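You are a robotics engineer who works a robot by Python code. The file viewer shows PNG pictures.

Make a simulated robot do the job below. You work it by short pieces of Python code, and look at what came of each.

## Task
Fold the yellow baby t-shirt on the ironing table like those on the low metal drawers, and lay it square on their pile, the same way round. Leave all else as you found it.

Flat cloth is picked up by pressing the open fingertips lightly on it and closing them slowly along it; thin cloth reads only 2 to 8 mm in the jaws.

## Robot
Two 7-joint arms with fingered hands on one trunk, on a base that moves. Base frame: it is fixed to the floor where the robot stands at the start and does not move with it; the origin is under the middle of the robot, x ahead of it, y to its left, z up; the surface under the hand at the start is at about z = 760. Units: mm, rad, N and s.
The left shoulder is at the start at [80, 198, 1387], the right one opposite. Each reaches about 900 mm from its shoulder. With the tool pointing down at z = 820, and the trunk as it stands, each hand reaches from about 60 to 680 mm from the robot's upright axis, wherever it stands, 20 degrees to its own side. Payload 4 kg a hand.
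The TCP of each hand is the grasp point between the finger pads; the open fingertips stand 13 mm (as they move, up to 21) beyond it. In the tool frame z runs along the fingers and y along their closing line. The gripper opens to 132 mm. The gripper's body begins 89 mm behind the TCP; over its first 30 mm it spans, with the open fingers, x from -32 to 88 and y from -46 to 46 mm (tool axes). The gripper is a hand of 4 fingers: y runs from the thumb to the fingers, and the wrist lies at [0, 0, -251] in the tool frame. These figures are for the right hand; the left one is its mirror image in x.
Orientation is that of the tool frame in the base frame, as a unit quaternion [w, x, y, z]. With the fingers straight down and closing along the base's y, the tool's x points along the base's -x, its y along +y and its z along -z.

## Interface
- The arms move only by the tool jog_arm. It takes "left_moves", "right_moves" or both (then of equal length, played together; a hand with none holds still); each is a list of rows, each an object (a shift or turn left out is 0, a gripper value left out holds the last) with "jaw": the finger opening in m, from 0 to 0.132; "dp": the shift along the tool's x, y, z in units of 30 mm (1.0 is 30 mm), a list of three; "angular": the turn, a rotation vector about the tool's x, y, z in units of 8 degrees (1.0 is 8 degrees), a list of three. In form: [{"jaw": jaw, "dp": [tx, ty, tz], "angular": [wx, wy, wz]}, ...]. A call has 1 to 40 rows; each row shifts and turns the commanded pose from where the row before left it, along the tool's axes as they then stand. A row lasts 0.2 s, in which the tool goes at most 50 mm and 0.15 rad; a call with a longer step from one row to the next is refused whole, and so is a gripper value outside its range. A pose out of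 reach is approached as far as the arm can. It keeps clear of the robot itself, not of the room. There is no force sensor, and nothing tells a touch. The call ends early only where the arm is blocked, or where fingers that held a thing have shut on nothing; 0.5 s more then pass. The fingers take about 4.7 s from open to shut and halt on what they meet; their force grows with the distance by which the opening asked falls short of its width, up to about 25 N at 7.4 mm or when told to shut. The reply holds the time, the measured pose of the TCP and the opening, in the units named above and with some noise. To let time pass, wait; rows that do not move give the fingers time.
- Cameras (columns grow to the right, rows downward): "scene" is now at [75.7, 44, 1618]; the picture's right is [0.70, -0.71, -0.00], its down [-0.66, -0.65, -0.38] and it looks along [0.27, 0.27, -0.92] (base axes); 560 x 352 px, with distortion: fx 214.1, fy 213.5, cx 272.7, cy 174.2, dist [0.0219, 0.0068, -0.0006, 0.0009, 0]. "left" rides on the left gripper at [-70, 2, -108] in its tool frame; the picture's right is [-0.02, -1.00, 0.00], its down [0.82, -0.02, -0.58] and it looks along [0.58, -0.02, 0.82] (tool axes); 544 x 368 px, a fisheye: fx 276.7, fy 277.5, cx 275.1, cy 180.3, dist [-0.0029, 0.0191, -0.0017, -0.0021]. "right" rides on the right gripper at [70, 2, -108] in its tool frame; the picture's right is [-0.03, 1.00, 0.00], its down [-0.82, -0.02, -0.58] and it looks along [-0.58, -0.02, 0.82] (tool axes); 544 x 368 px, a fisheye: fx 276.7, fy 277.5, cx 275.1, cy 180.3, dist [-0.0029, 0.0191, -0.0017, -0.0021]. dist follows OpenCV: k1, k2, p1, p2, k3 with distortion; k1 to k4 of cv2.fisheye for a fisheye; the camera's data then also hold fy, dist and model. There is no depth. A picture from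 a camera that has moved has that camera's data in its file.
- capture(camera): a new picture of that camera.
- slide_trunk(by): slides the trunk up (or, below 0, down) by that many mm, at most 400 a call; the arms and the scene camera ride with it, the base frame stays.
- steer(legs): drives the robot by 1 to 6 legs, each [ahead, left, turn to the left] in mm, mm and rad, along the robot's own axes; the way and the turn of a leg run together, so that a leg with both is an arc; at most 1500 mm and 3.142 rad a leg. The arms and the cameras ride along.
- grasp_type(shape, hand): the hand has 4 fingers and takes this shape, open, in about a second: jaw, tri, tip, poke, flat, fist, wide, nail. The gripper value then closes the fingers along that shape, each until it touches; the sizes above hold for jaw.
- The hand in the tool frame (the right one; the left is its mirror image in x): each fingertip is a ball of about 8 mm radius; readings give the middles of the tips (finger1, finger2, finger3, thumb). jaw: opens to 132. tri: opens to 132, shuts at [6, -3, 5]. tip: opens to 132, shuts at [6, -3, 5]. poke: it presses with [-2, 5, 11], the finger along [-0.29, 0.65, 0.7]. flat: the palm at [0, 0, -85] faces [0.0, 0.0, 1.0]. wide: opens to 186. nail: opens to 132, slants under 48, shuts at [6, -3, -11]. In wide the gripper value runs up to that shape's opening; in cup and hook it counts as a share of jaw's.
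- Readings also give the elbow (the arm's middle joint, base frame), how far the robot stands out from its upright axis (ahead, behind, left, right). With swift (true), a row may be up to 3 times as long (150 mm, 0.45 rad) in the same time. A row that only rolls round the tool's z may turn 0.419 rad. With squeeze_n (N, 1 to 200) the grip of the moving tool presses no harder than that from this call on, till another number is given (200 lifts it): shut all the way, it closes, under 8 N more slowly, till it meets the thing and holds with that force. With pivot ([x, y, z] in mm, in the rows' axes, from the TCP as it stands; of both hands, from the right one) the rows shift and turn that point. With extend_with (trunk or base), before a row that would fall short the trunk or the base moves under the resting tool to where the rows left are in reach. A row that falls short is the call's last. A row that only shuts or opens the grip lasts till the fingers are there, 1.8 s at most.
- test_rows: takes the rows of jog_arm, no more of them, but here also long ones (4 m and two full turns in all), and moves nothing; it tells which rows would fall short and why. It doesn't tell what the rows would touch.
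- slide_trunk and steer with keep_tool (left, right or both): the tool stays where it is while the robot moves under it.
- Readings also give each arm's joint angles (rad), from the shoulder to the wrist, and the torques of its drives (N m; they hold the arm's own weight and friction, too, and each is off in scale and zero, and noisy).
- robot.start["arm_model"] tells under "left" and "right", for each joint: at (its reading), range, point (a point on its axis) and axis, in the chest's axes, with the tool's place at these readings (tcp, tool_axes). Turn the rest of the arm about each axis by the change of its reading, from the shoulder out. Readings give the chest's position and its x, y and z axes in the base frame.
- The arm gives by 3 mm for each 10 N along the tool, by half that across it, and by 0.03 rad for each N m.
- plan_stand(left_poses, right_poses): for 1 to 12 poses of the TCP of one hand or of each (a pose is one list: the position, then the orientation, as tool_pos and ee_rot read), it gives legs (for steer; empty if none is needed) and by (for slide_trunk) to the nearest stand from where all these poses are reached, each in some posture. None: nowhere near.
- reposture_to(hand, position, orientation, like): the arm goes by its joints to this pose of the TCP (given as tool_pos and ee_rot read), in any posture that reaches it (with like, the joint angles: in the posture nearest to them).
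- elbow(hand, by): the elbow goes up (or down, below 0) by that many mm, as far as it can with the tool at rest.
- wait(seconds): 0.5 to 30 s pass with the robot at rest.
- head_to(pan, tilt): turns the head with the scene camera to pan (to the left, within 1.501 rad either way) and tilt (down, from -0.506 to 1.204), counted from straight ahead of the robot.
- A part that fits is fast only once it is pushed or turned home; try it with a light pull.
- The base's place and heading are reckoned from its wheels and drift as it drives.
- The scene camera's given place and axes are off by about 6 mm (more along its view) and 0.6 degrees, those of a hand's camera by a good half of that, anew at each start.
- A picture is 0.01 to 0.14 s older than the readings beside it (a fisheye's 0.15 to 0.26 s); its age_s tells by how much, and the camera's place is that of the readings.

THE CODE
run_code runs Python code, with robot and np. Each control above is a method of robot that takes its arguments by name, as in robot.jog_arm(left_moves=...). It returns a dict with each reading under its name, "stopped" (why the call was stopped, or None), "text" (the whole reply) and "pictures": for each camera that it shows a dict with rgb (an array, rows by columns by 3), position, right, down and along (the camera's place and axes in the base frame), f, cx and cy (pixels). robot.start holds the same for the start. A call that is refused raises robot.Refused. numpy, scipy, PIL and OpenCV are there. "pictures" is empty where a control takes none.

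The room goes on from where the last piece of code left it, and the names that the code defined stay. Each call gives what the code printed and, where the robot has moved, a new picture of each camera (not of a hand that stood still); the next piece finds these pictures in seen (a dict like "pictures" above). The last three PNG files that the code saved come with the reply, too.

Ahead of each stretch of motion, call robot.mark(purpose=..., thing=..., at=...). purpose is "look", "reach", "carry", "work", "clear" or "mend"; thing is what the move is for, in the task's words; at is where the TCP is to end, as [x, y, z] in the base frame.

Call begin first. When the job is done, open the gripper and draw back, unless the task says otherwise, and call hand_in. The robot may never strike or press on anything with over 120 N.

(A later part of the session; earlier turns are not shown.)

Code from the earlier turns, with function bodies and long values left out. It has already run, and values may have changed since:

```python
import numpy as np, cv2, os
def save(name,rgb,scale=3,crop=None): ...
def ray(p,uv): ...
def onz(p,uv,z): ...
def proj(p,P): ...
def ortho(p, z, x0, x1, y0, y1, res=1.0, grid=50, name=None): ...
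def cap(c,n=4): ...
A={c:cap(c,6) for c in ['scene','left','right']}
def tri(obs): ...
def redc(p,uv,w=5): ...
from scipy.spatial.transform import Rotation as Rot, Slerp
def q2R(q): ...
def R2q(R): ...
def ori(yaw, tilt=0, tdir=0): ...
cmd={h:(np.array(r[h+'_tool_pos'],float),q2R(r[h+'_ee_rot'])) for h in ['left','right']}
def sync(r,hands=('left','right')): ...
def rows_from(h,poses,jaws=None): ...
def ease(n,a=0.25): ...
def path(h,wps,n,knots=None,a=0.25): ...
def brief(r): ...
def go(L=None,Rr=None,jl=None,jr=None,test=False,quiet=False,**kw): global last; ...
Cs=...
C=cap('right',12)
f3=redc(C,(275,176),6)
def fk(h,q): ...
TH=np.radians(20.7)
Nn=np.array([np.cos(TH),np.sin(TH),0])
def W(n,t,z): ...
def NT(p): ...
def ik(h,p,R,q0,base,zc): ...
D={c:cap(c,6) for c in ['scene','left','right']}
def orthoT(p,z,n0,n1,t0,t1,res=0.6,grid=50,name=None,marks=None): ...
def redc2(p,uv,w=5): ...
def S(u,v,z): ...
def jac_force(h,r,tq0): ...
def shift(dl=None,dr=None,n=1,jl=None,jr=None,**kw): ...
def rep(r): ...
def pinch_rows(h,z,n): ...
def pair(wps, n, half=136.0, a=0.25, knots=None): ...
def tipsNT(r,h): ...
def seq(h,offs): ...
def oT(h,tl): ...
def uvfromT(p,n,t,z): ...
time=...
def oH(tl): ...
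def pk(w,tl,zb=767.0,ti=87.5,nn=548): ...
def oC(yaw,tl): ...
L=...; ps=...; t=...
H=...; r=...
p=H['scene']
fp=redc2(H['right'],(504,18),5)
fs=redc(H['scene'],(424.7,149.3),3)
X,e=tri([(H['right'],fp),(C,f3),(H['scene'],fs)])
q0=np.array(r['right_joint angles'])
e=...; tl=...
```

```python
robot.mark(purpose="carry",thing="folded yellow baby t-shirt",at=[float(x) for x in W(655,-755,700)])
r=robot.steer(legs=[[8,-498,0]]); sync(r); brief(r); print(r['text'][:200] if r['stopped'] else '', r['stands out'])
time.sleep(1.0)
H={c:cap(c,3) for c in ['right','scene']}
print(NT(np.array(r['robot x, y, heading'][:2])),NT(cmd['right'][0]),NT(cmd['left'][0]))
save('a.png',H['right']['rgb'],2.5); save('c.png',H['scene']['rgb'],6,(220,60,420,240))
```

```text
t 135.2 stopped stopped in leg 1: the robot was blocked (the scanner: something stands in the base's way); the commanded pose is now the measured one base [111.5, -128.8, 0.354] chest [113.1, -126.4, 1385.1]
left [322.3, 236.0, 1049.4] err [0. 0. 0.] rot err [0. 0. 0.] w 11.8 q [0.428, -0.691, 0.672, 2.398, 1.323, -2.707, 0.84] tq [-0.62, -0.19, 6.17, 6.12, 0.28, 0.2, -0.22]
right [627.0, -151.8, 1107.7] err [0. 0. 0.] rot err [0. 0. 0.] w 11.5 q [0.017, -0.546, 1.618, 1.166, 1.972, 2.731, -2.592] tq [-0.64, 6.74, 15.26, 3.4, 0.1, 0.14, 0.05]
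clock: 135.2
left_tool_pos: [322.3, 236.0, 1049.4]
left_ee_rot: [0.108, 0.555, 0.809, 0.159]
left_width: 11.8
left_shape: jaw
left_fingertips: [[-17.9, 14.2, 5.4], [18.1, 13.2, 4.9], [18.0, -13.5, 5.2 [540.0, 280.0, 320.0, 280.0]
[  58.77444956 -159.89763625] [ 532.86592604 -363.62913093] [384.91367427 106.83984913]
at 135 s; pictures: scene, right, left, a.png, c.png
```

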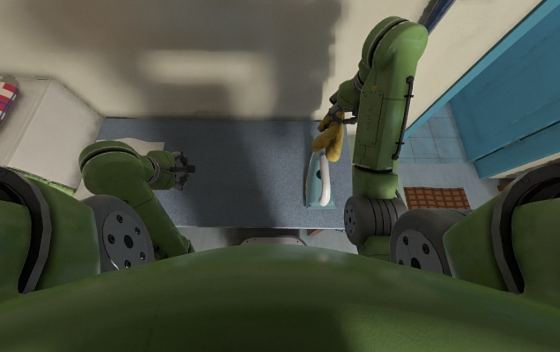

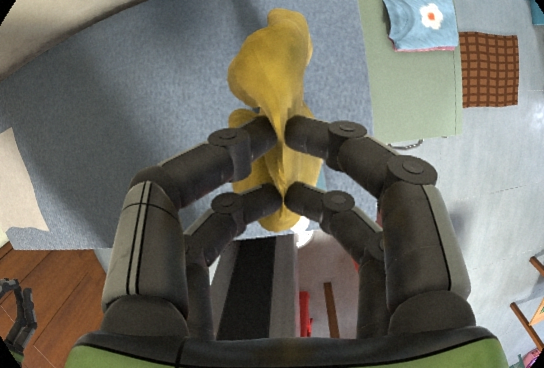

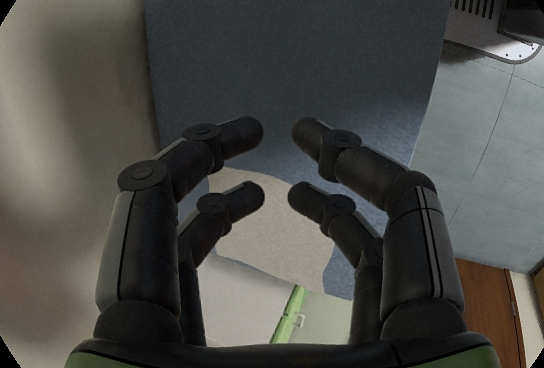

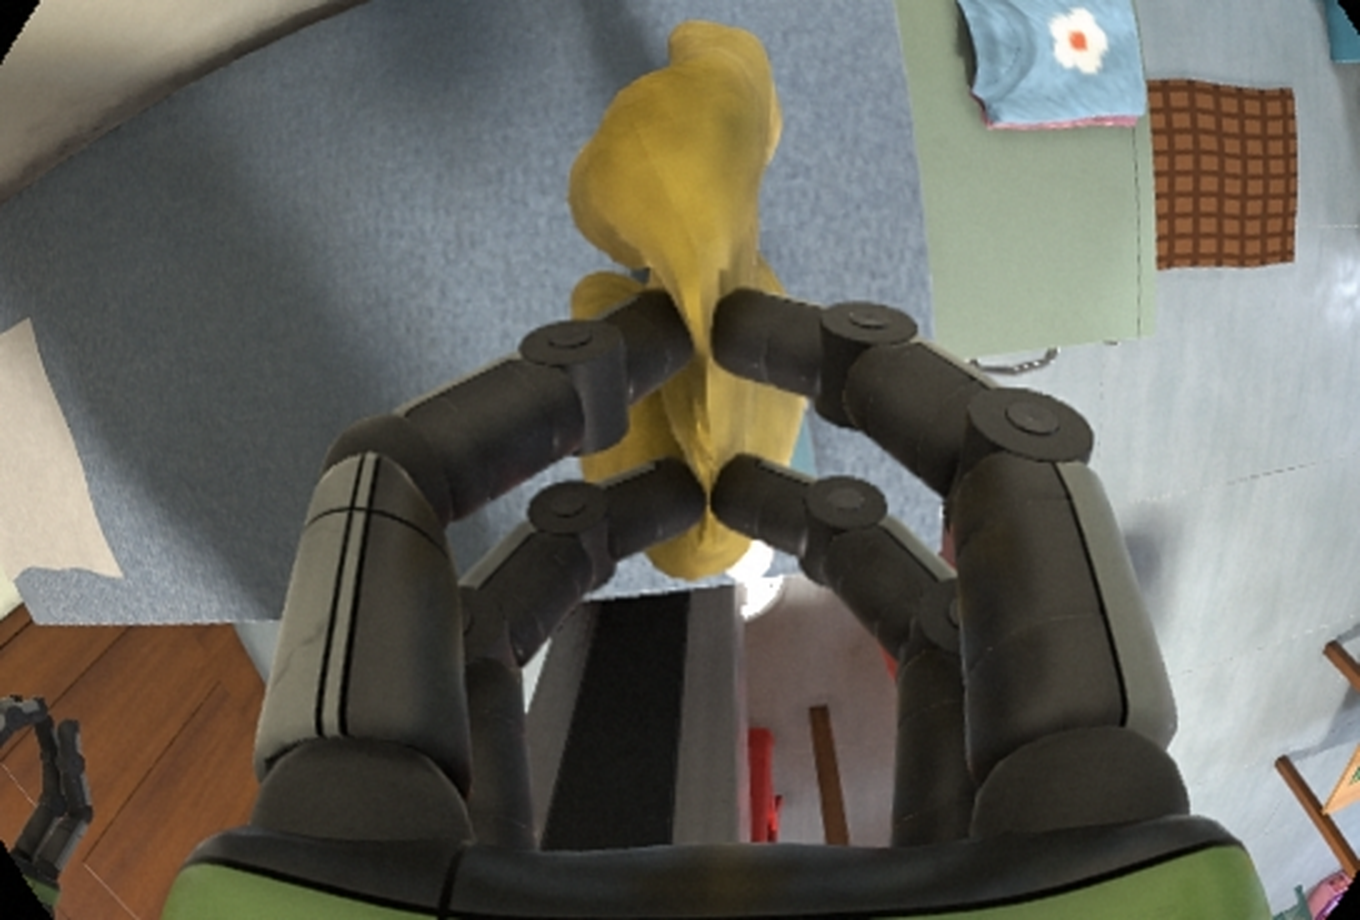

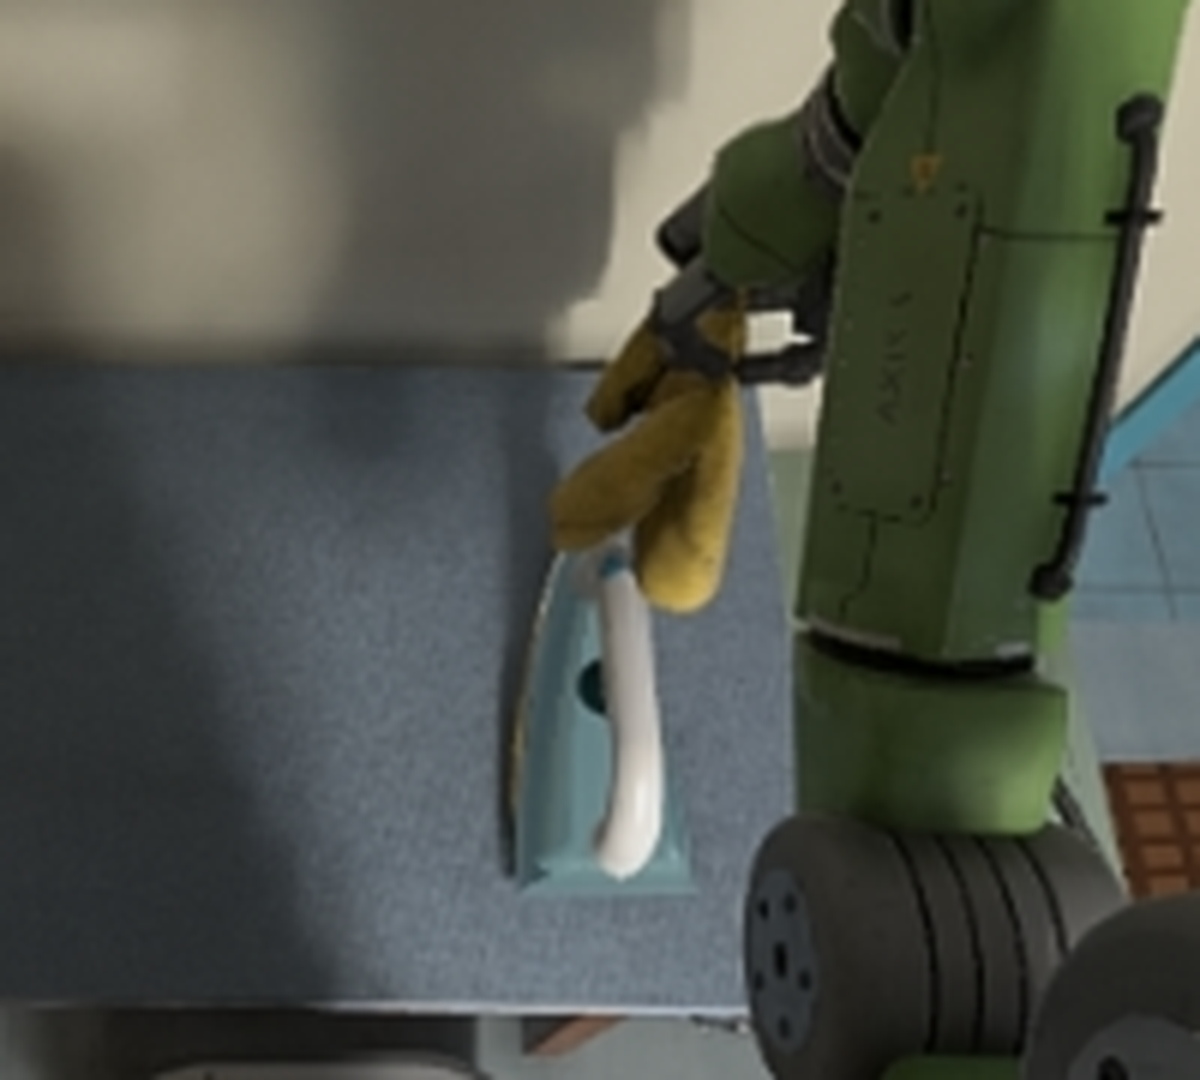

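```python
print(r['text'])
print(sorted(os.listdir('pics'))[:12],len(os.listdir('pics')))
Hl=cap('left',4)
save('a.png',Hl['rgb'],6,(400,0,544,150))
save('b.png',H['scene']['rgb'],8,(220,205,370,265))
save('c.png',D['right']['rgb'],5,(370,0,544,190))
```

```text
clock: 135.2
left_tool_pos: [322.3, 236.0, 1049.4]
left_ee_rot: [0.108, 0.555, 0.809, 0.159]
left_width: 11.8
left_shape: jaw
left_fingertips: [[-17.9, 14.2, 5.4], [18.1, 13.2, 4.9], [18.0, -13.5, 5.2], [-17.8, -14.3, 5.0]]
left_joint angles: [0.428, -0.691, 0.672, 2.398, 1.323, -2.707, 0.84]
left_joint torques: [-0.62, -0.19, 6.17, 6.12, 0.28, 0.2, -0.22]
left_elbow: [65.0, 34.0, 1087.0]
right_tool_pos: [627.0, -151.8, 1107.7]
right_ee_rot: [-0.029, 0.99, 0.092, 0.103]
right_width: 11.5
right_shape: jaw
right_fingertips: [[18.5, 8.1, 2.2], [-18.0, 7.6, 1.9], [-18.6, -7.9, 3.0], [18.0, -9.1, 2.9]]
right_joint angles: [0.017, -0.546, 1.618, 1.166, 1.972, 2.731, -2.592]
right_joint torques: [-0.64, 6.74, 15.26, 3.4, 0.1, 0.14, 0.05]
right_elbow: [329.0, -258.0, 1193.0]
trunk travel left (down, up): [-795.0, 45.0]
robot x, y, heading: [111.5, -128.8, 0.354]
stands out: [540.0, 280.0, 320.0, 280.0]
chest position: [113.1, -126.4, 1385.1]
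chest axes: [[0.9374, 0.3484, -0.001], [-0.3484, 0.9374, 0.0001], [0.0009, 0.0003, 1.0]]
head pan, tilt: [-0.002, 1.199]
stopped in leg 1: the robot was blocked (the scanner: something stands in the base's way); the commanded pose is now the measured one
['000_left.json', '000_left.png', '000_right.json', '000_right.png', '000_scene.json', '000_scene.png', '001_left.json', '001_left.png', '001_right.json', '001_right.png', '001_scene.json', '001_scene.png'] 794
at 135 s; pictures: a.png, b.png, c.png
```

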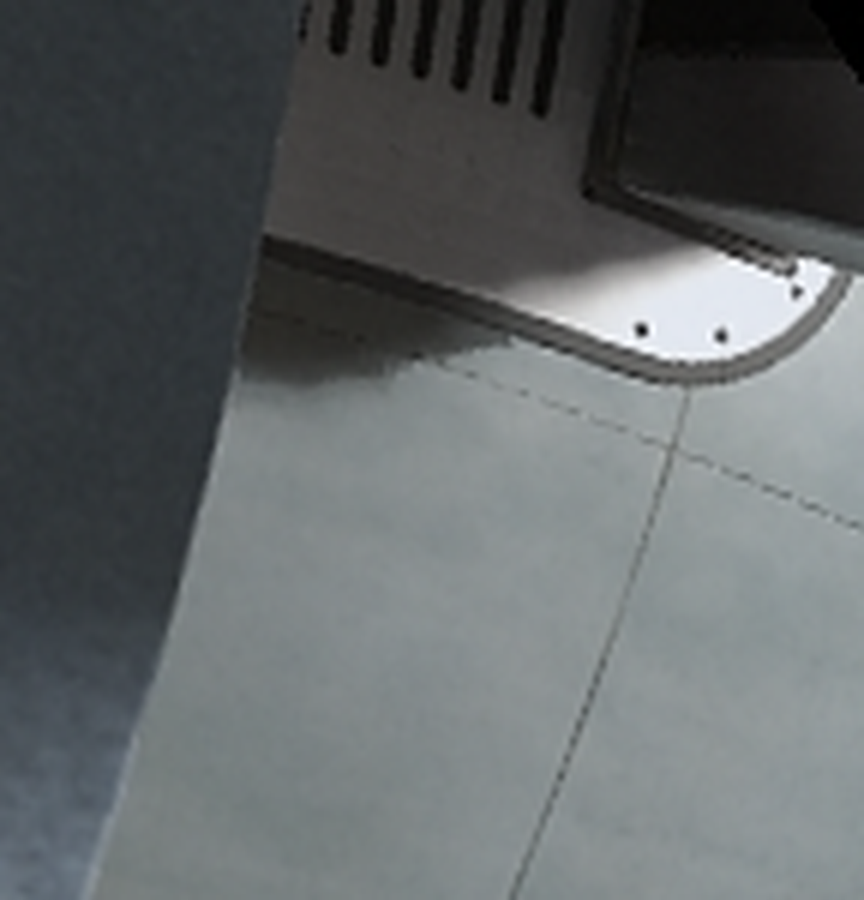

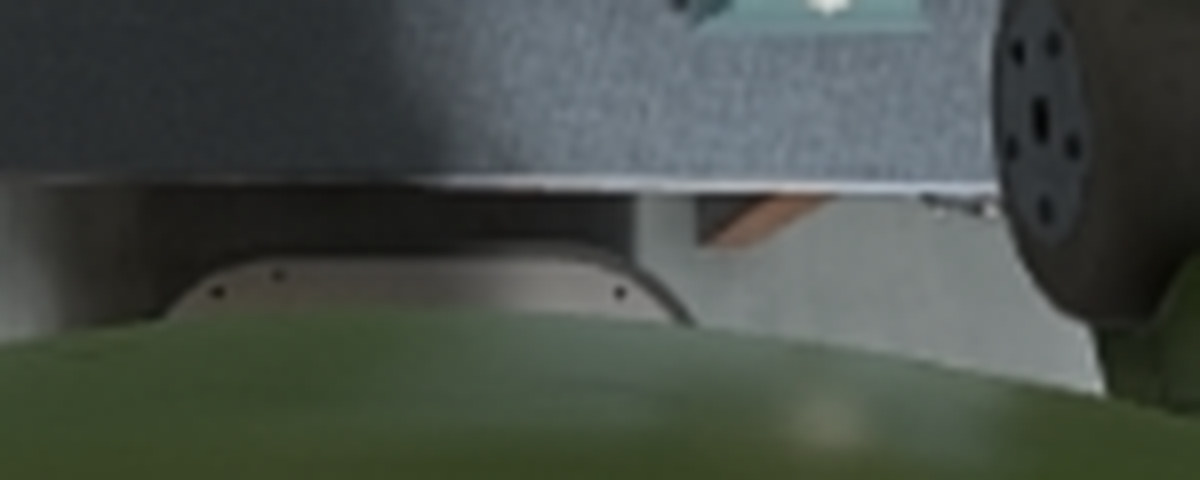

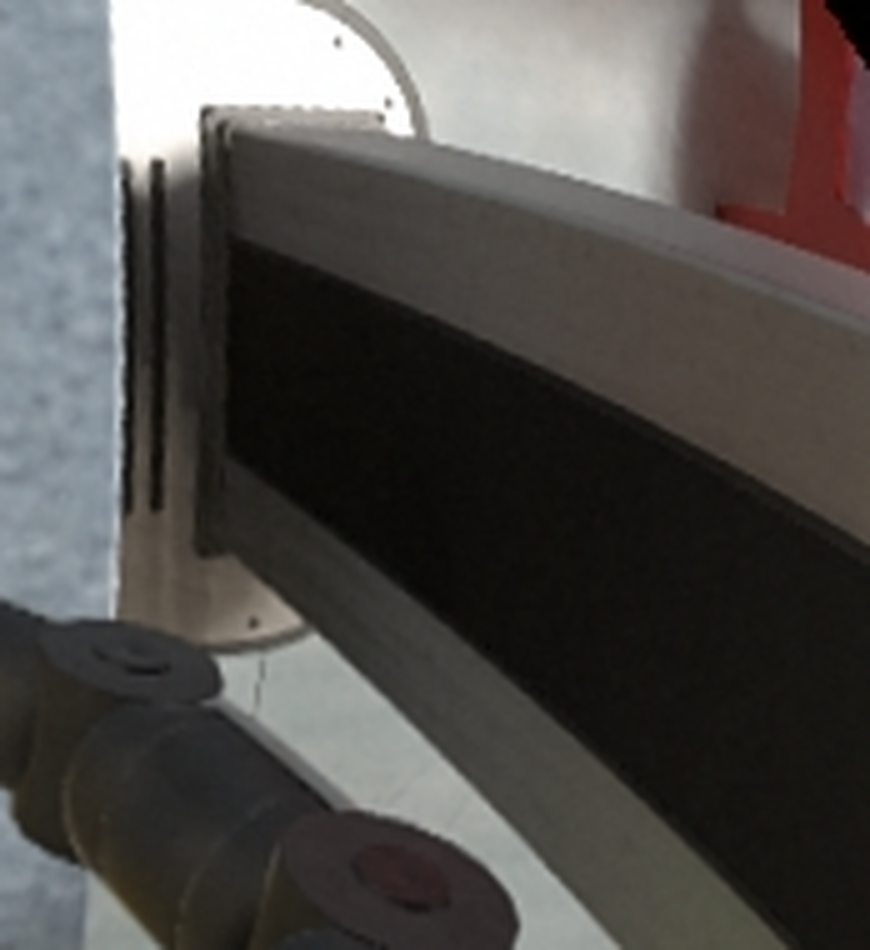

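```python
def torobot(p,b):
    Rb=Rot.from_euler('z',-b[2]); q=dict(p)
    q['position']=Rb.apply(p['position']-np.array([b[0],b[1],0]))
    for k in ['right','down','along']: q[k]=Rb.apply(p[k])
    return q
bN=r['robot x, y, heading']; bD=(32.5,84.7,0.349); b0=(-1.5,2.1,0.003)
a=torobot(Hl,bN); b=torobot(D['right'],bD); sN=torobot(H['scene'],bN); rN=torobot(H['right'],bN)
X,e=tri([(a,(498,32)),(b,(409.4,110.4))]); print('mast corner',X.round(),e)
X2,e=tri([(a,(400+642/6,331/6)),(b,(370+253/5,622/5))]); print('screw',X2.round(),e)
zp=X[2]
print('plate left/rear',onz(a,[(444,43),(480,53),(515,64),(535,56),(542,47)],zp).round())
print('plate right/rear',onz(b,[(434,0),(450,13),(456,27)],zp).round())
print('plate front',onz(sN,[(272,235.5),(293,235.5),(302,240),(307,245.5),(240,245)],zp).round())
print('leg foot',onz(sN,[(307.5,235.8),(313.5,236)],0).round())
print('leg foot start',torobot({'position':onz(Cs,[(170+553/6,100+808/6)],0)[0],'right':np.zeros(3),'down':np.zeros(3),'along':np.zeros(3)},bN)['position'].round())
l0=torobot(A['left'],bN)
for z in [0,60]: print('stool',z,onz(l0,[(470,134),(479,172),(520,116),(519,143)],z).round())
print('stool bits now',onz(rN,[(379,212),(378,222),(355,262),(358,272)],0).round())
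print('handle',[onz(rN,[(405,148.5)],z).round() for z in (450,500,550)],'drawer front',onz(rN,[(376,140),(460,134)],635).round())
```

```text
mast corner [-56. 143. 258.] [2.7, 2.7]
screw [-107.  201.  252.] [3.1, 3.1]
plate left/rear [[ 108.  227.  258.]
 [ -11.  224.  258.]
 [-136.  219.  258.]
 [-198.  170.  258.]
 [-215.  134.  258.]]
plate right/rear [[-144. -215.  258.]
 [-202. -177.  258.]
 [-225. -134.  258.]]
plate front [[ 216.    6.  258.]
 [ 216. -122.  258.]
 [ 190. -176.  258.]
 [ 159. -204.  258.]
 [ 161.  198.  258.]]
leg foot [[ 238. -251.    0.]
 [ 237. -294.    0.]]
leg foot start [ 252. -238.    0.]
stool 0 [[-339. -360.    0.]
 [-617. -452.    0.]
 [-316. -732.    0.]
 [-500. -758.    0.]]
stool 60 [[-296. -316.   60.]
 [-559. -404.   60.]
 [-274. -668.   60.]
 [-448. -693.   60.]]
stool bits now [[-259. -571.    0.]
 [-321. -565.    0.]
 [-574. -428.    0.]
 [-659. -444.    0.]]
handle [array([[ 235., -535.,  450.]]), array([[ 254., -515.,  500.]]), array([[ 272., -494.,  550.]])] drawer front [[ 334. -387.  635.]
 [ 320. -617.  635.]]
at 135 s; pictures: none, as the robot has not moved
```

```python
r=robot.steer(legs=[[-32,-12,0],[0,-275,0]]); sync(r); brief(r)
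time.sleep(1.0)
H={c:cap(c,3) for c in ['right','scene']}
print(NT(np.array(r['robot x, y, heading'][:2])),NT(cmd['right'][0]),NT(cmd['left'][0]))
save('a.png',H['right']['rgb'],2.5); save('c.png',H['scene']['rgb'],6,(220,60,420,260))
```

```text
t 138.2 stopped None base [179.5, -410.1, 0.364] chest [181.0, -404.3, 1385.1]
left [388.5, -41.6, 1048.5] err [0. 0. 0.] rot err [0. 0. 0.] w 11.8 q [0.428, -0.691, 0.672, 2.398, 1.321, -2.707, 0.84] tq [-0.97, -0.9, 6.33, 6.48, 0.29, 0.27, -0.19]
right [695.3, -427.4, 1108.3] err [0. 0. 0.] rot err [0. 0. 0.] w 11.5 q [0.017, -0.545, 1.618, 1.166, 1.972, 2.731, -2.592] tq [-0.4, 6.93, 14.86, 3.46, 0.06, 0.05, 0.02]
[  22.9521701 -447.0743315] [ 499.3390864  -645.57983766] [ 348.71545248 -176.23944849]
at 140 s; pictures: scene, right, left, a.png, c.png
```

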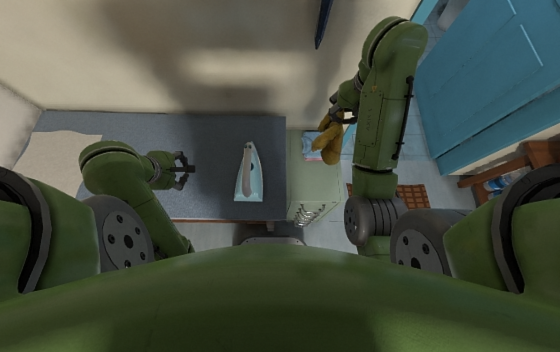

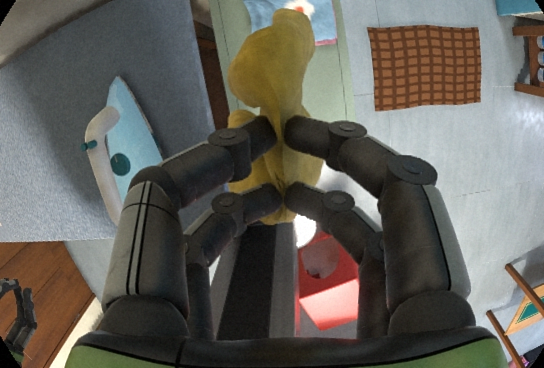

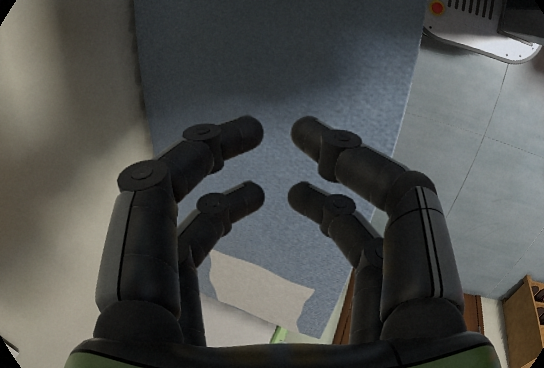

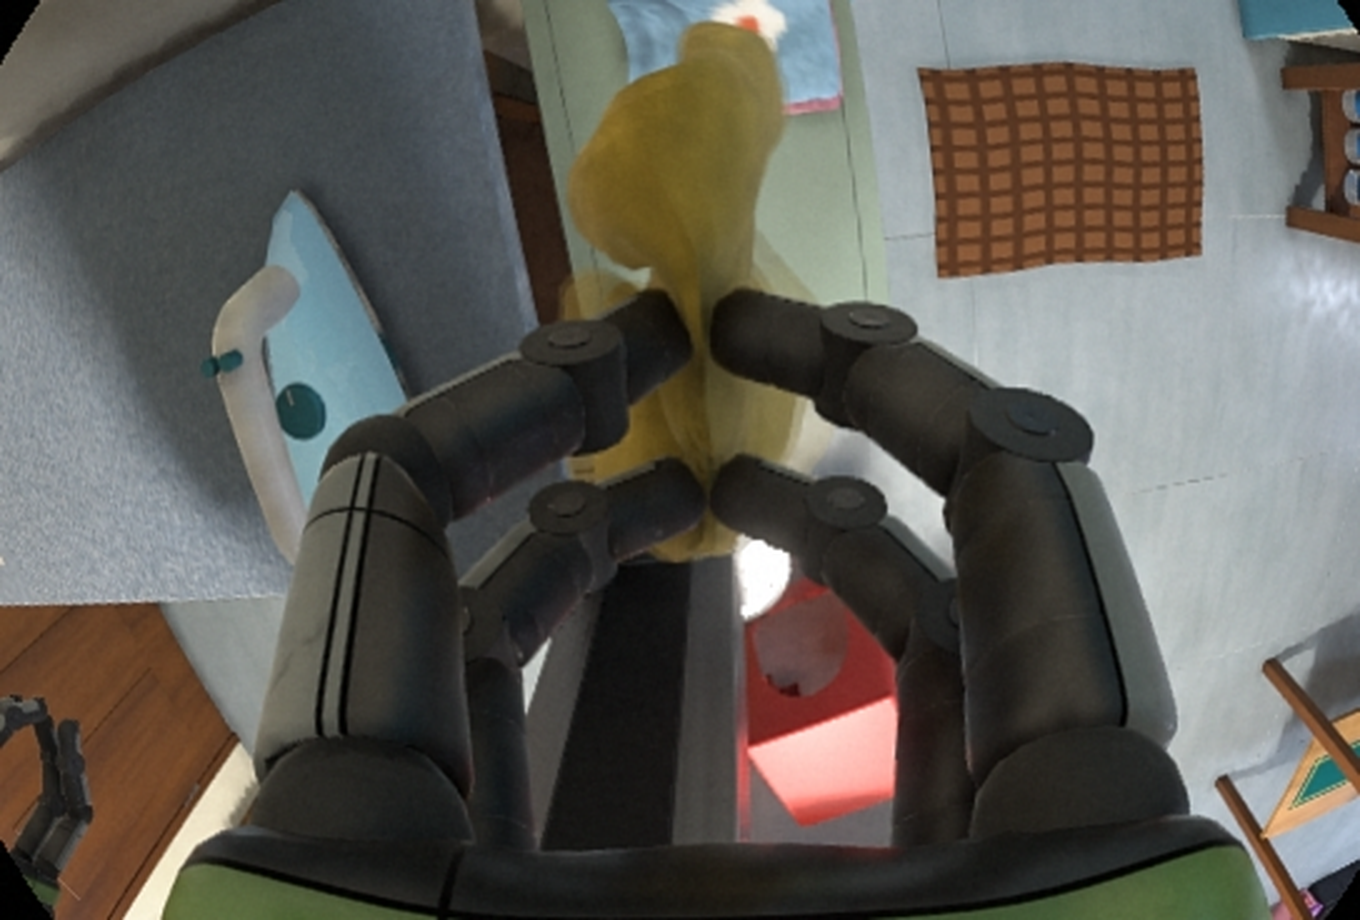

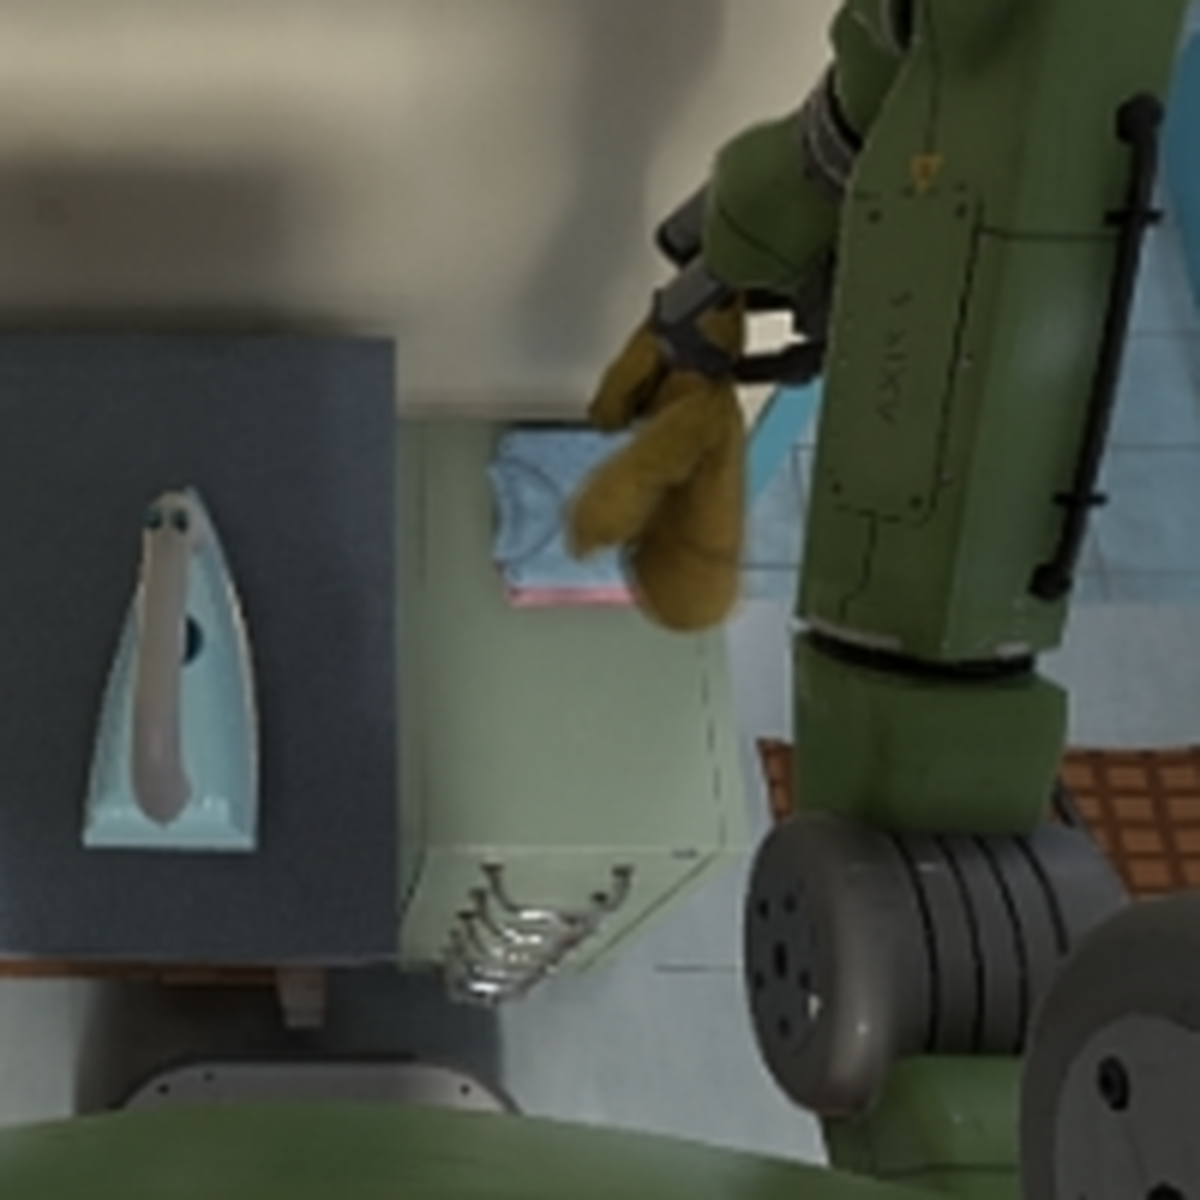

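```python
H={c:cap(c,1) for c in ['right','scene']}
save('a.png',H['right']['rgb'],4,(170,0,390,260))
orthoT(H['scene'],665,480,800,-850,-450,0.4,grid=20,name='b.png')
orthoT(H['right'],665,480,800,-850,-450,0.4,grid=20,name='c.png')
```

```text
at 142 s; pictures: a.png, b.png, c.png
```

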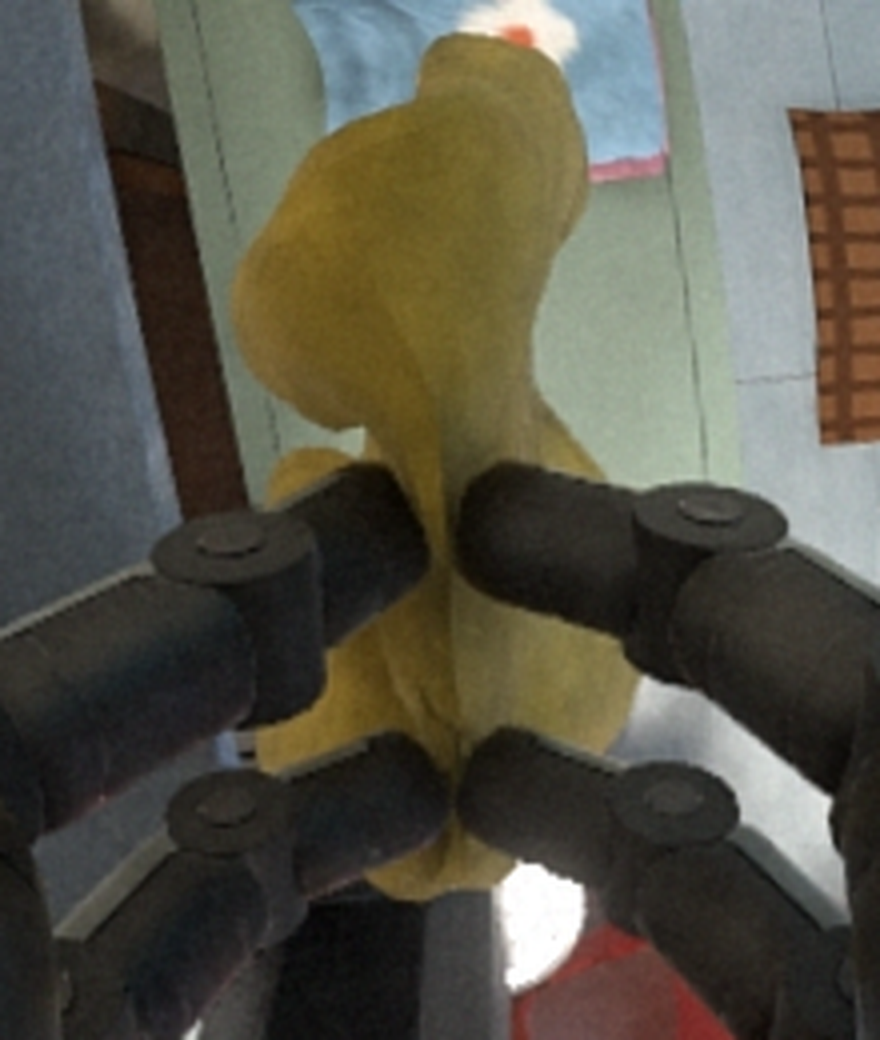

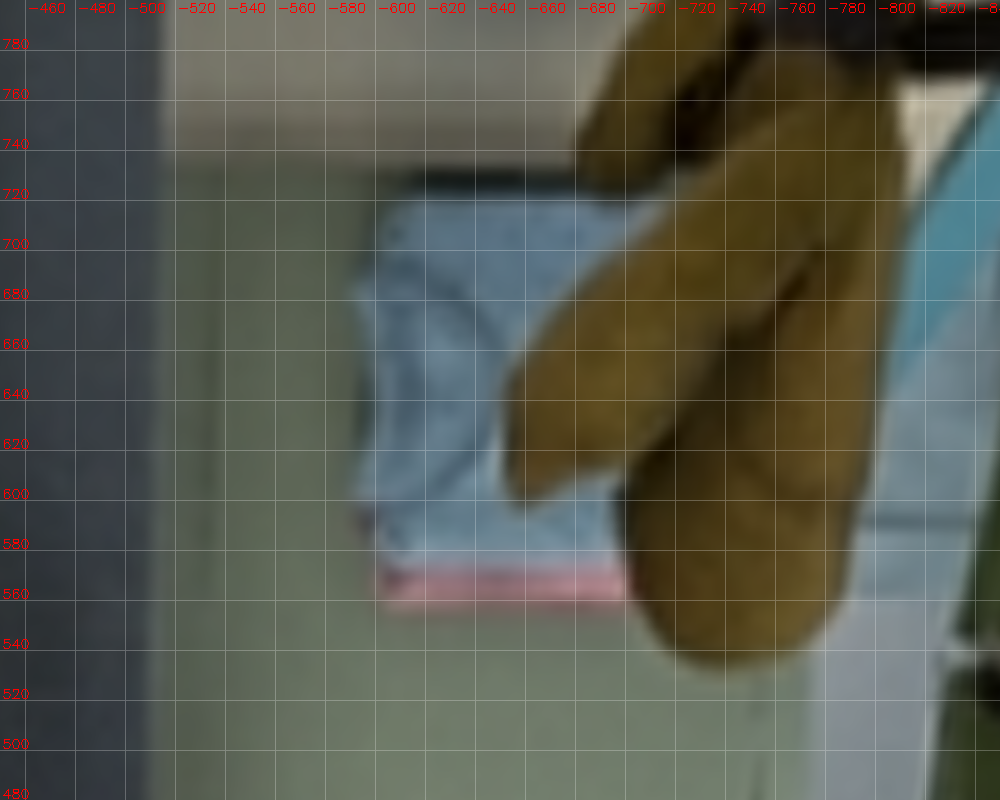

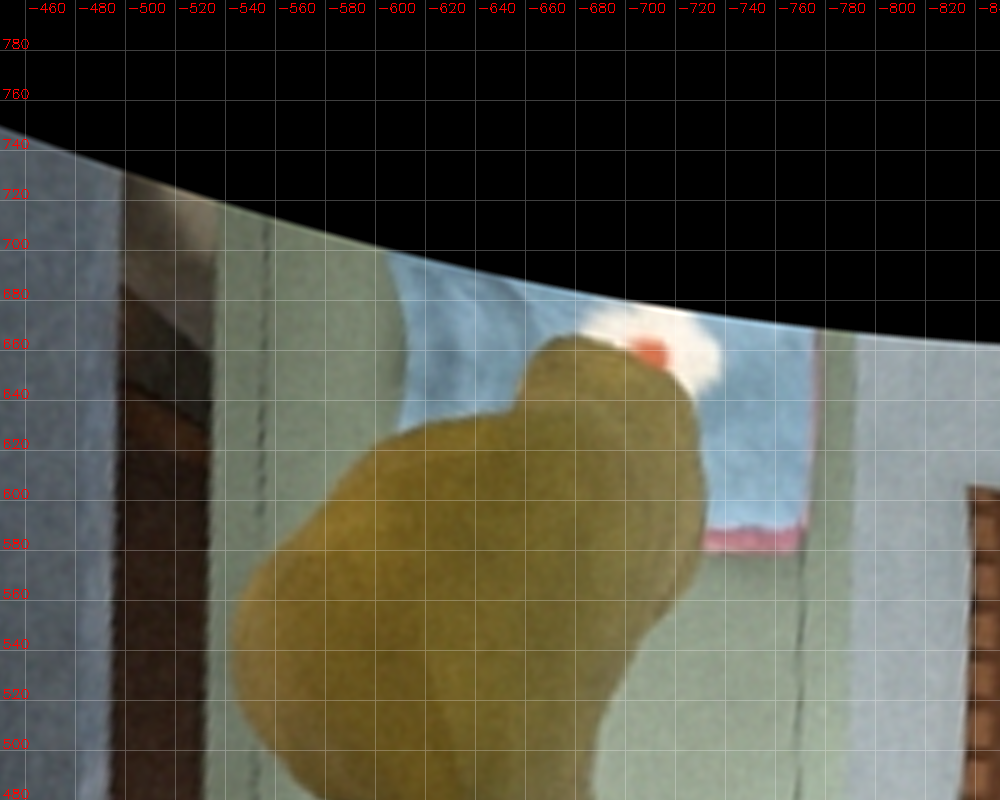

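```python
r=robot.slide_trunk(by=-205); sync(r); brief(r)
def oP(tl,yaw=21): return ori(yaw,tl,yaw-90)
p0=cmd['right'][0]
ps=path('right',[(W(545,-648,900),ori(135,-5,20.7)),(W(595,-640,895),ori(75,4,-69)),(W(640,-625,890),oP(12))],26,[0,1,2,3],a=0.15)
t=go(None,ps,test=True)
if 'every row is in reach' in t['text']:
    r=go(None,ps); time.sleep(1.0)
    H={c:cap(c,1) for c in ['right','scene']}
    save('a.png',H['right']['rgb'],2.5); save('c.png',H['scene']['rgb'],7,(260,70,420,220))
```

```text
t 145.0 stopped None base [181.7, -406.9, 0.364] chest [182.1, -408.9, 1183.5]
left [389.4, -45.2, 844.8] err [0. 0. 0.] rot err [0. 0. 0.] w 11.8 q [0.428, -0.658, 0.62, 2.423, 1.332, -2.719, 0.852] tq [-0.96, -0.4, 6.35, 5.88, 0.37, 0.14, -0.19]
right [696.0, -431.3, 903.4] err [0. 0. 0.] rot err [0. 0. 0.] w 11.5 q [0.017, -0.536, 1.59, 1.189, 1.96, 2.744, -2.602] tq [-0.78, 7.51, 15.3, 4.05, -0.12, 0.21, 0.06]
right_moves 26 max step 6.9 max turn 0.14
every row is in reach
right fingertips at the last pose, as now bent (base frame): [[800.0, -357.0, 889.0], [834.0, -344.0, 889.0], [839.0, -358.0, 886.0], [806.0, -372.0, 884.0]]
t 151.1 stopped None base [181.7, -406.9, 0.364] chest [183.3, -408.5, 1183.5]
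left [389.6, -45.3, 844.5] err [ 0.2 -0.1 -0.3] rot err [0. 0. 0.] w 11.8 q [0.429, -0.635, 0.585, 2.443, 1.365, -2.752, 0.881] tq [-0.62, -0.01, 5.93, 6.0, 0.27, 0.19, -0.21]
right [820.3, -358.7, 889.3] err [ 0.7 -0.3 -0.7] rot err [-0.001 -0.002 -0.001] w 10.7 q [0.061, 0.478, 0.813, 0.777, 2.063, 2.882, 0.304] tq [-0.74, 17.07, 15.27, 3.56, 0.11, 0.42, 0.09]
at 152 s; pictures: scene, right, left, a.png, c.png
```

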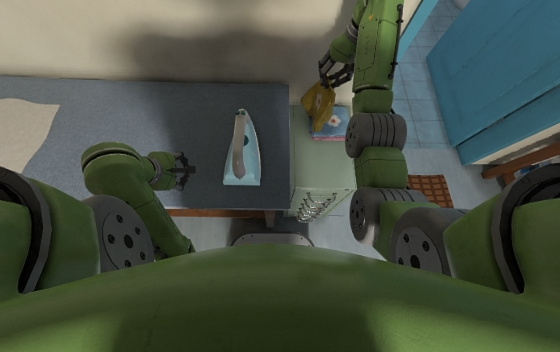

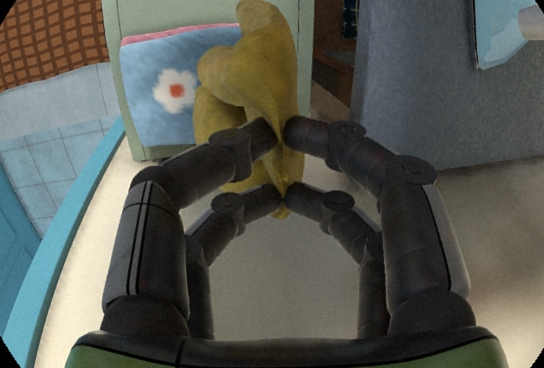

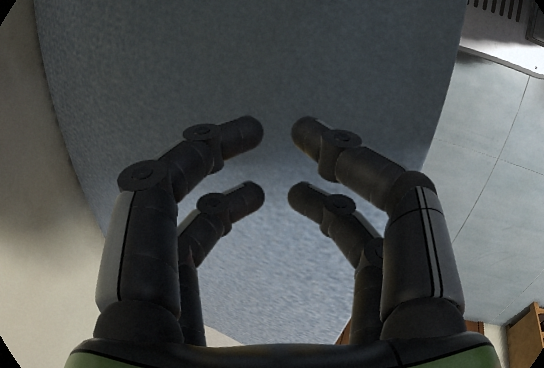

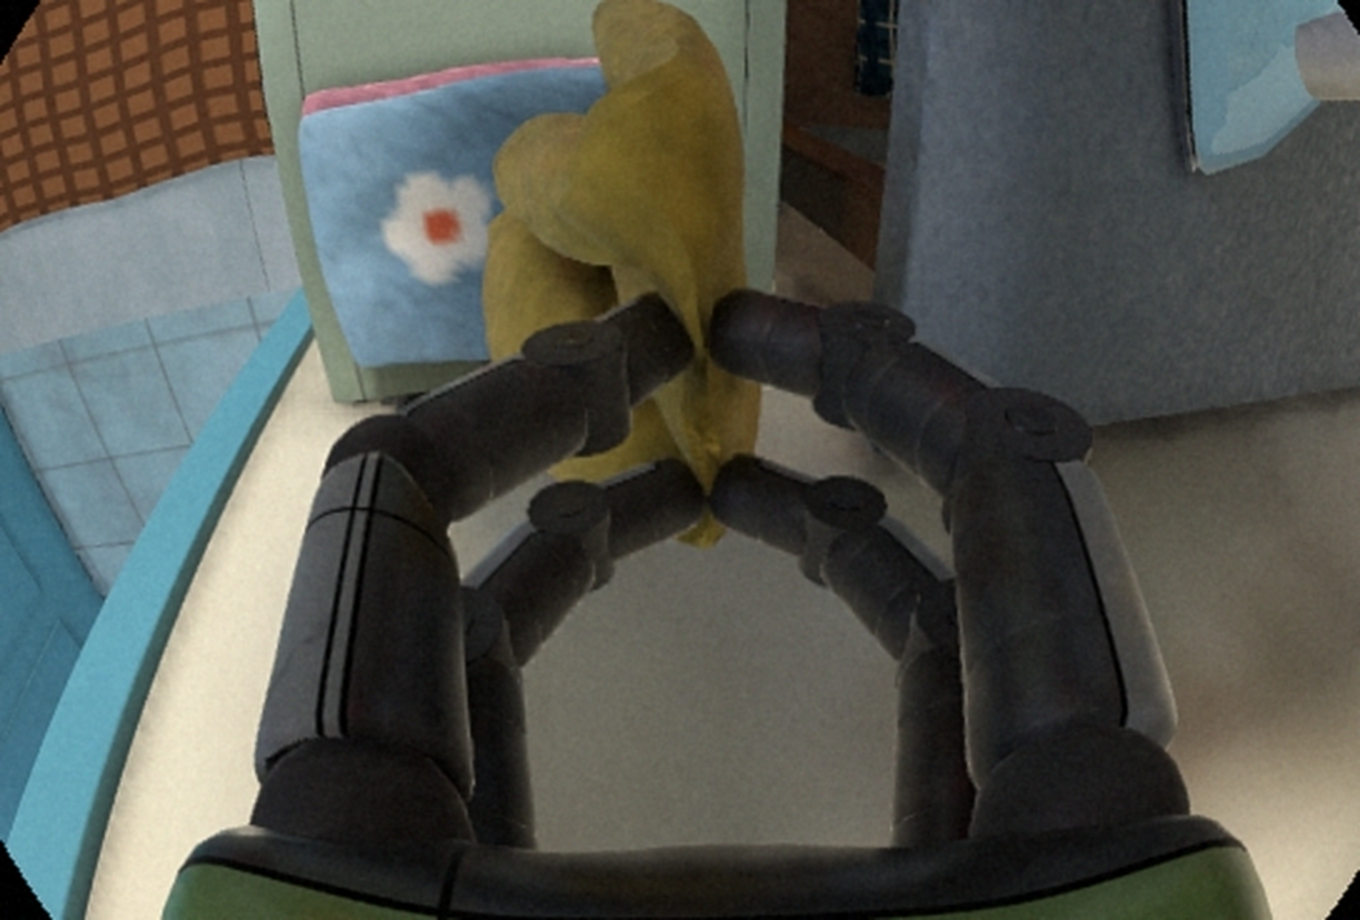

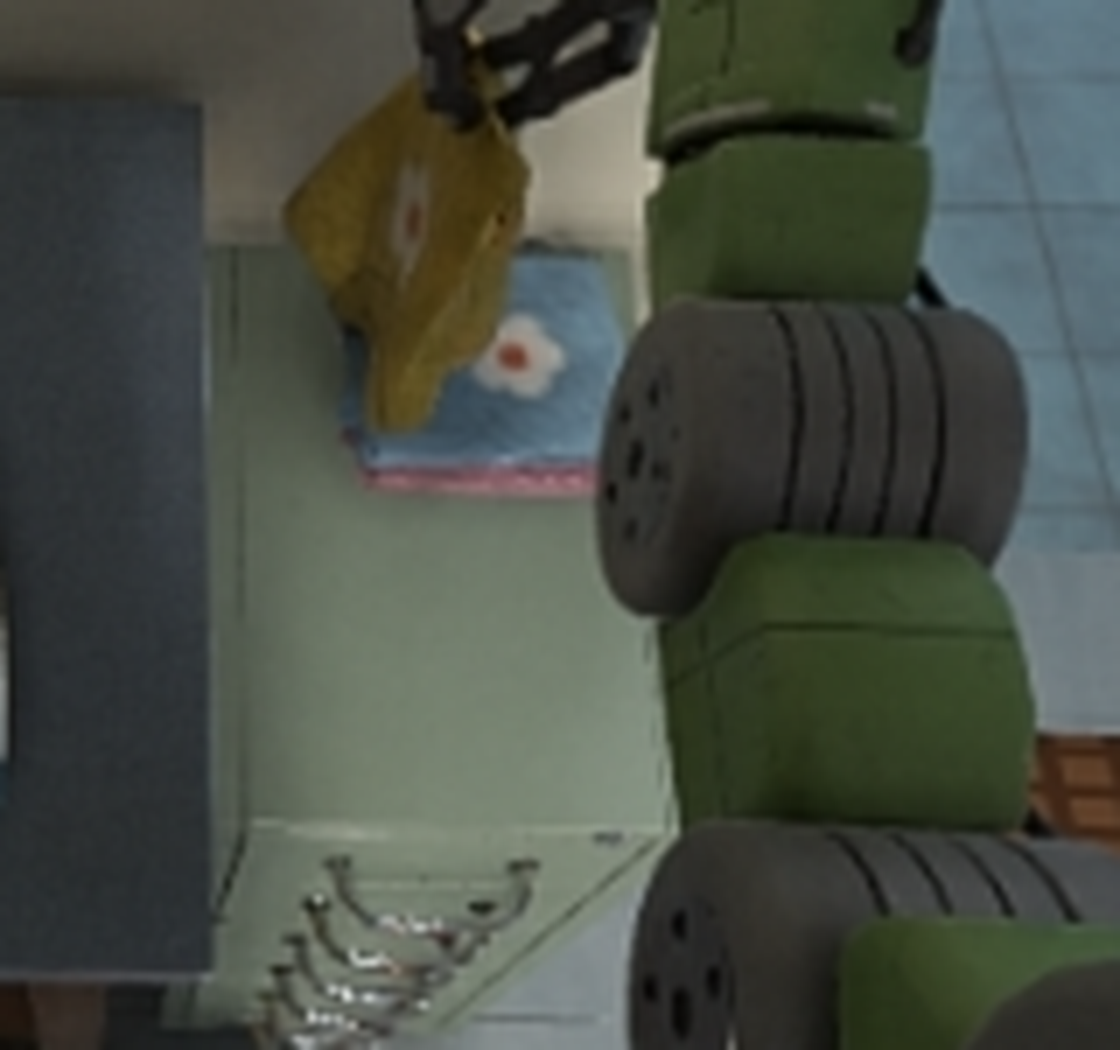

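```python
Hr=H['right']; Hs=H['scene']
fp=redc2(Hr,(176.5,90.5),9); fs=redc(Hs,(333.3,121),3)
X,e=tri([(Hr,fp),(Hs,fs)]); print('flower',NT(X).round(1),X[2].round(1),e)
for z in [655,665]:
    print(z,'flower',NT(onz(Hr,[fp],z)).round(1),'corners',NT(onz(Hr,[(120,47),(143,146),(195,143),(238,27)],z)).round(1))
print('drawer back corner',NT(onz(Hr,[(134,160)],630)).round(),'table back',NT(onz(Hr,[(440,169),(540,157)],760)).round())
print(NT(Hr['position']),Hr['position'][2],NT(Hs['position']),Hs['position'][2])
for name,uv,nn in [('near bottom',(316,131.5),590),('near bottom',(316,131.5),610),('collar far',(300.5,101),700),('collar far',(300.5,101),720),('collar mid',(308,116),650),('hem near',(328,121),590),('yflower',(318.6,101),650)]:
    d=ray(Hs,[uv])[0]; X=Hs['position']+d*(nn-Hs['position']@Nn)/(d@Nn); print(name,NT(X).round(),X[2].round())
print('near tip',tri([(Hr,(250,0)),(Hs,(315,131))]))
orthoT(Hr,658,540,780,-820,-520,0.3,grid=20,name='b.png')
save('a.png',Hr['rgb'],5,(170,0,340,230))
```

```text
flower [ 664.4 -706.4] 636.7 [0.1, 0.1]
655 flower [[ 659.6 -703.5]] corners [[ 593.4 -764.1]
 [ 728.6 -763.2]
 [ 736.1 -690.6]
 [ 591.  -621.4]]
665 flower [[ 657.  -701.9]] corners [[ 592.7 -760.7]
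 [ 724.  -759.8]
 [ 731.2 -689.4]
 [ 590.4 -622.2]]
drawer back corner [[ 761. -792.]] table back [[ 760. -367.]
 [ 775.  -29.]]
[ 571.25379266 -648.48758999] 993.7 [ 115.74268685 -447.07338373] 1413.2
near bottom [ 590. -622.] 668.0
near bottom [ 610. -630.] 637.0
collar far [ 700. -559.] 719.0
collar far [ 720. -563.] 695.0
collar mid [ 650. -591.] 689.0
hem near [ 590. -653.] 739.0
yflower [ 650. -615.] 778.0
near tip (array([ 742.06274022, -372.49854774,  712.80720995]), [2.8, 2.8])
at 152 s; pictures: b.png, a.png
```

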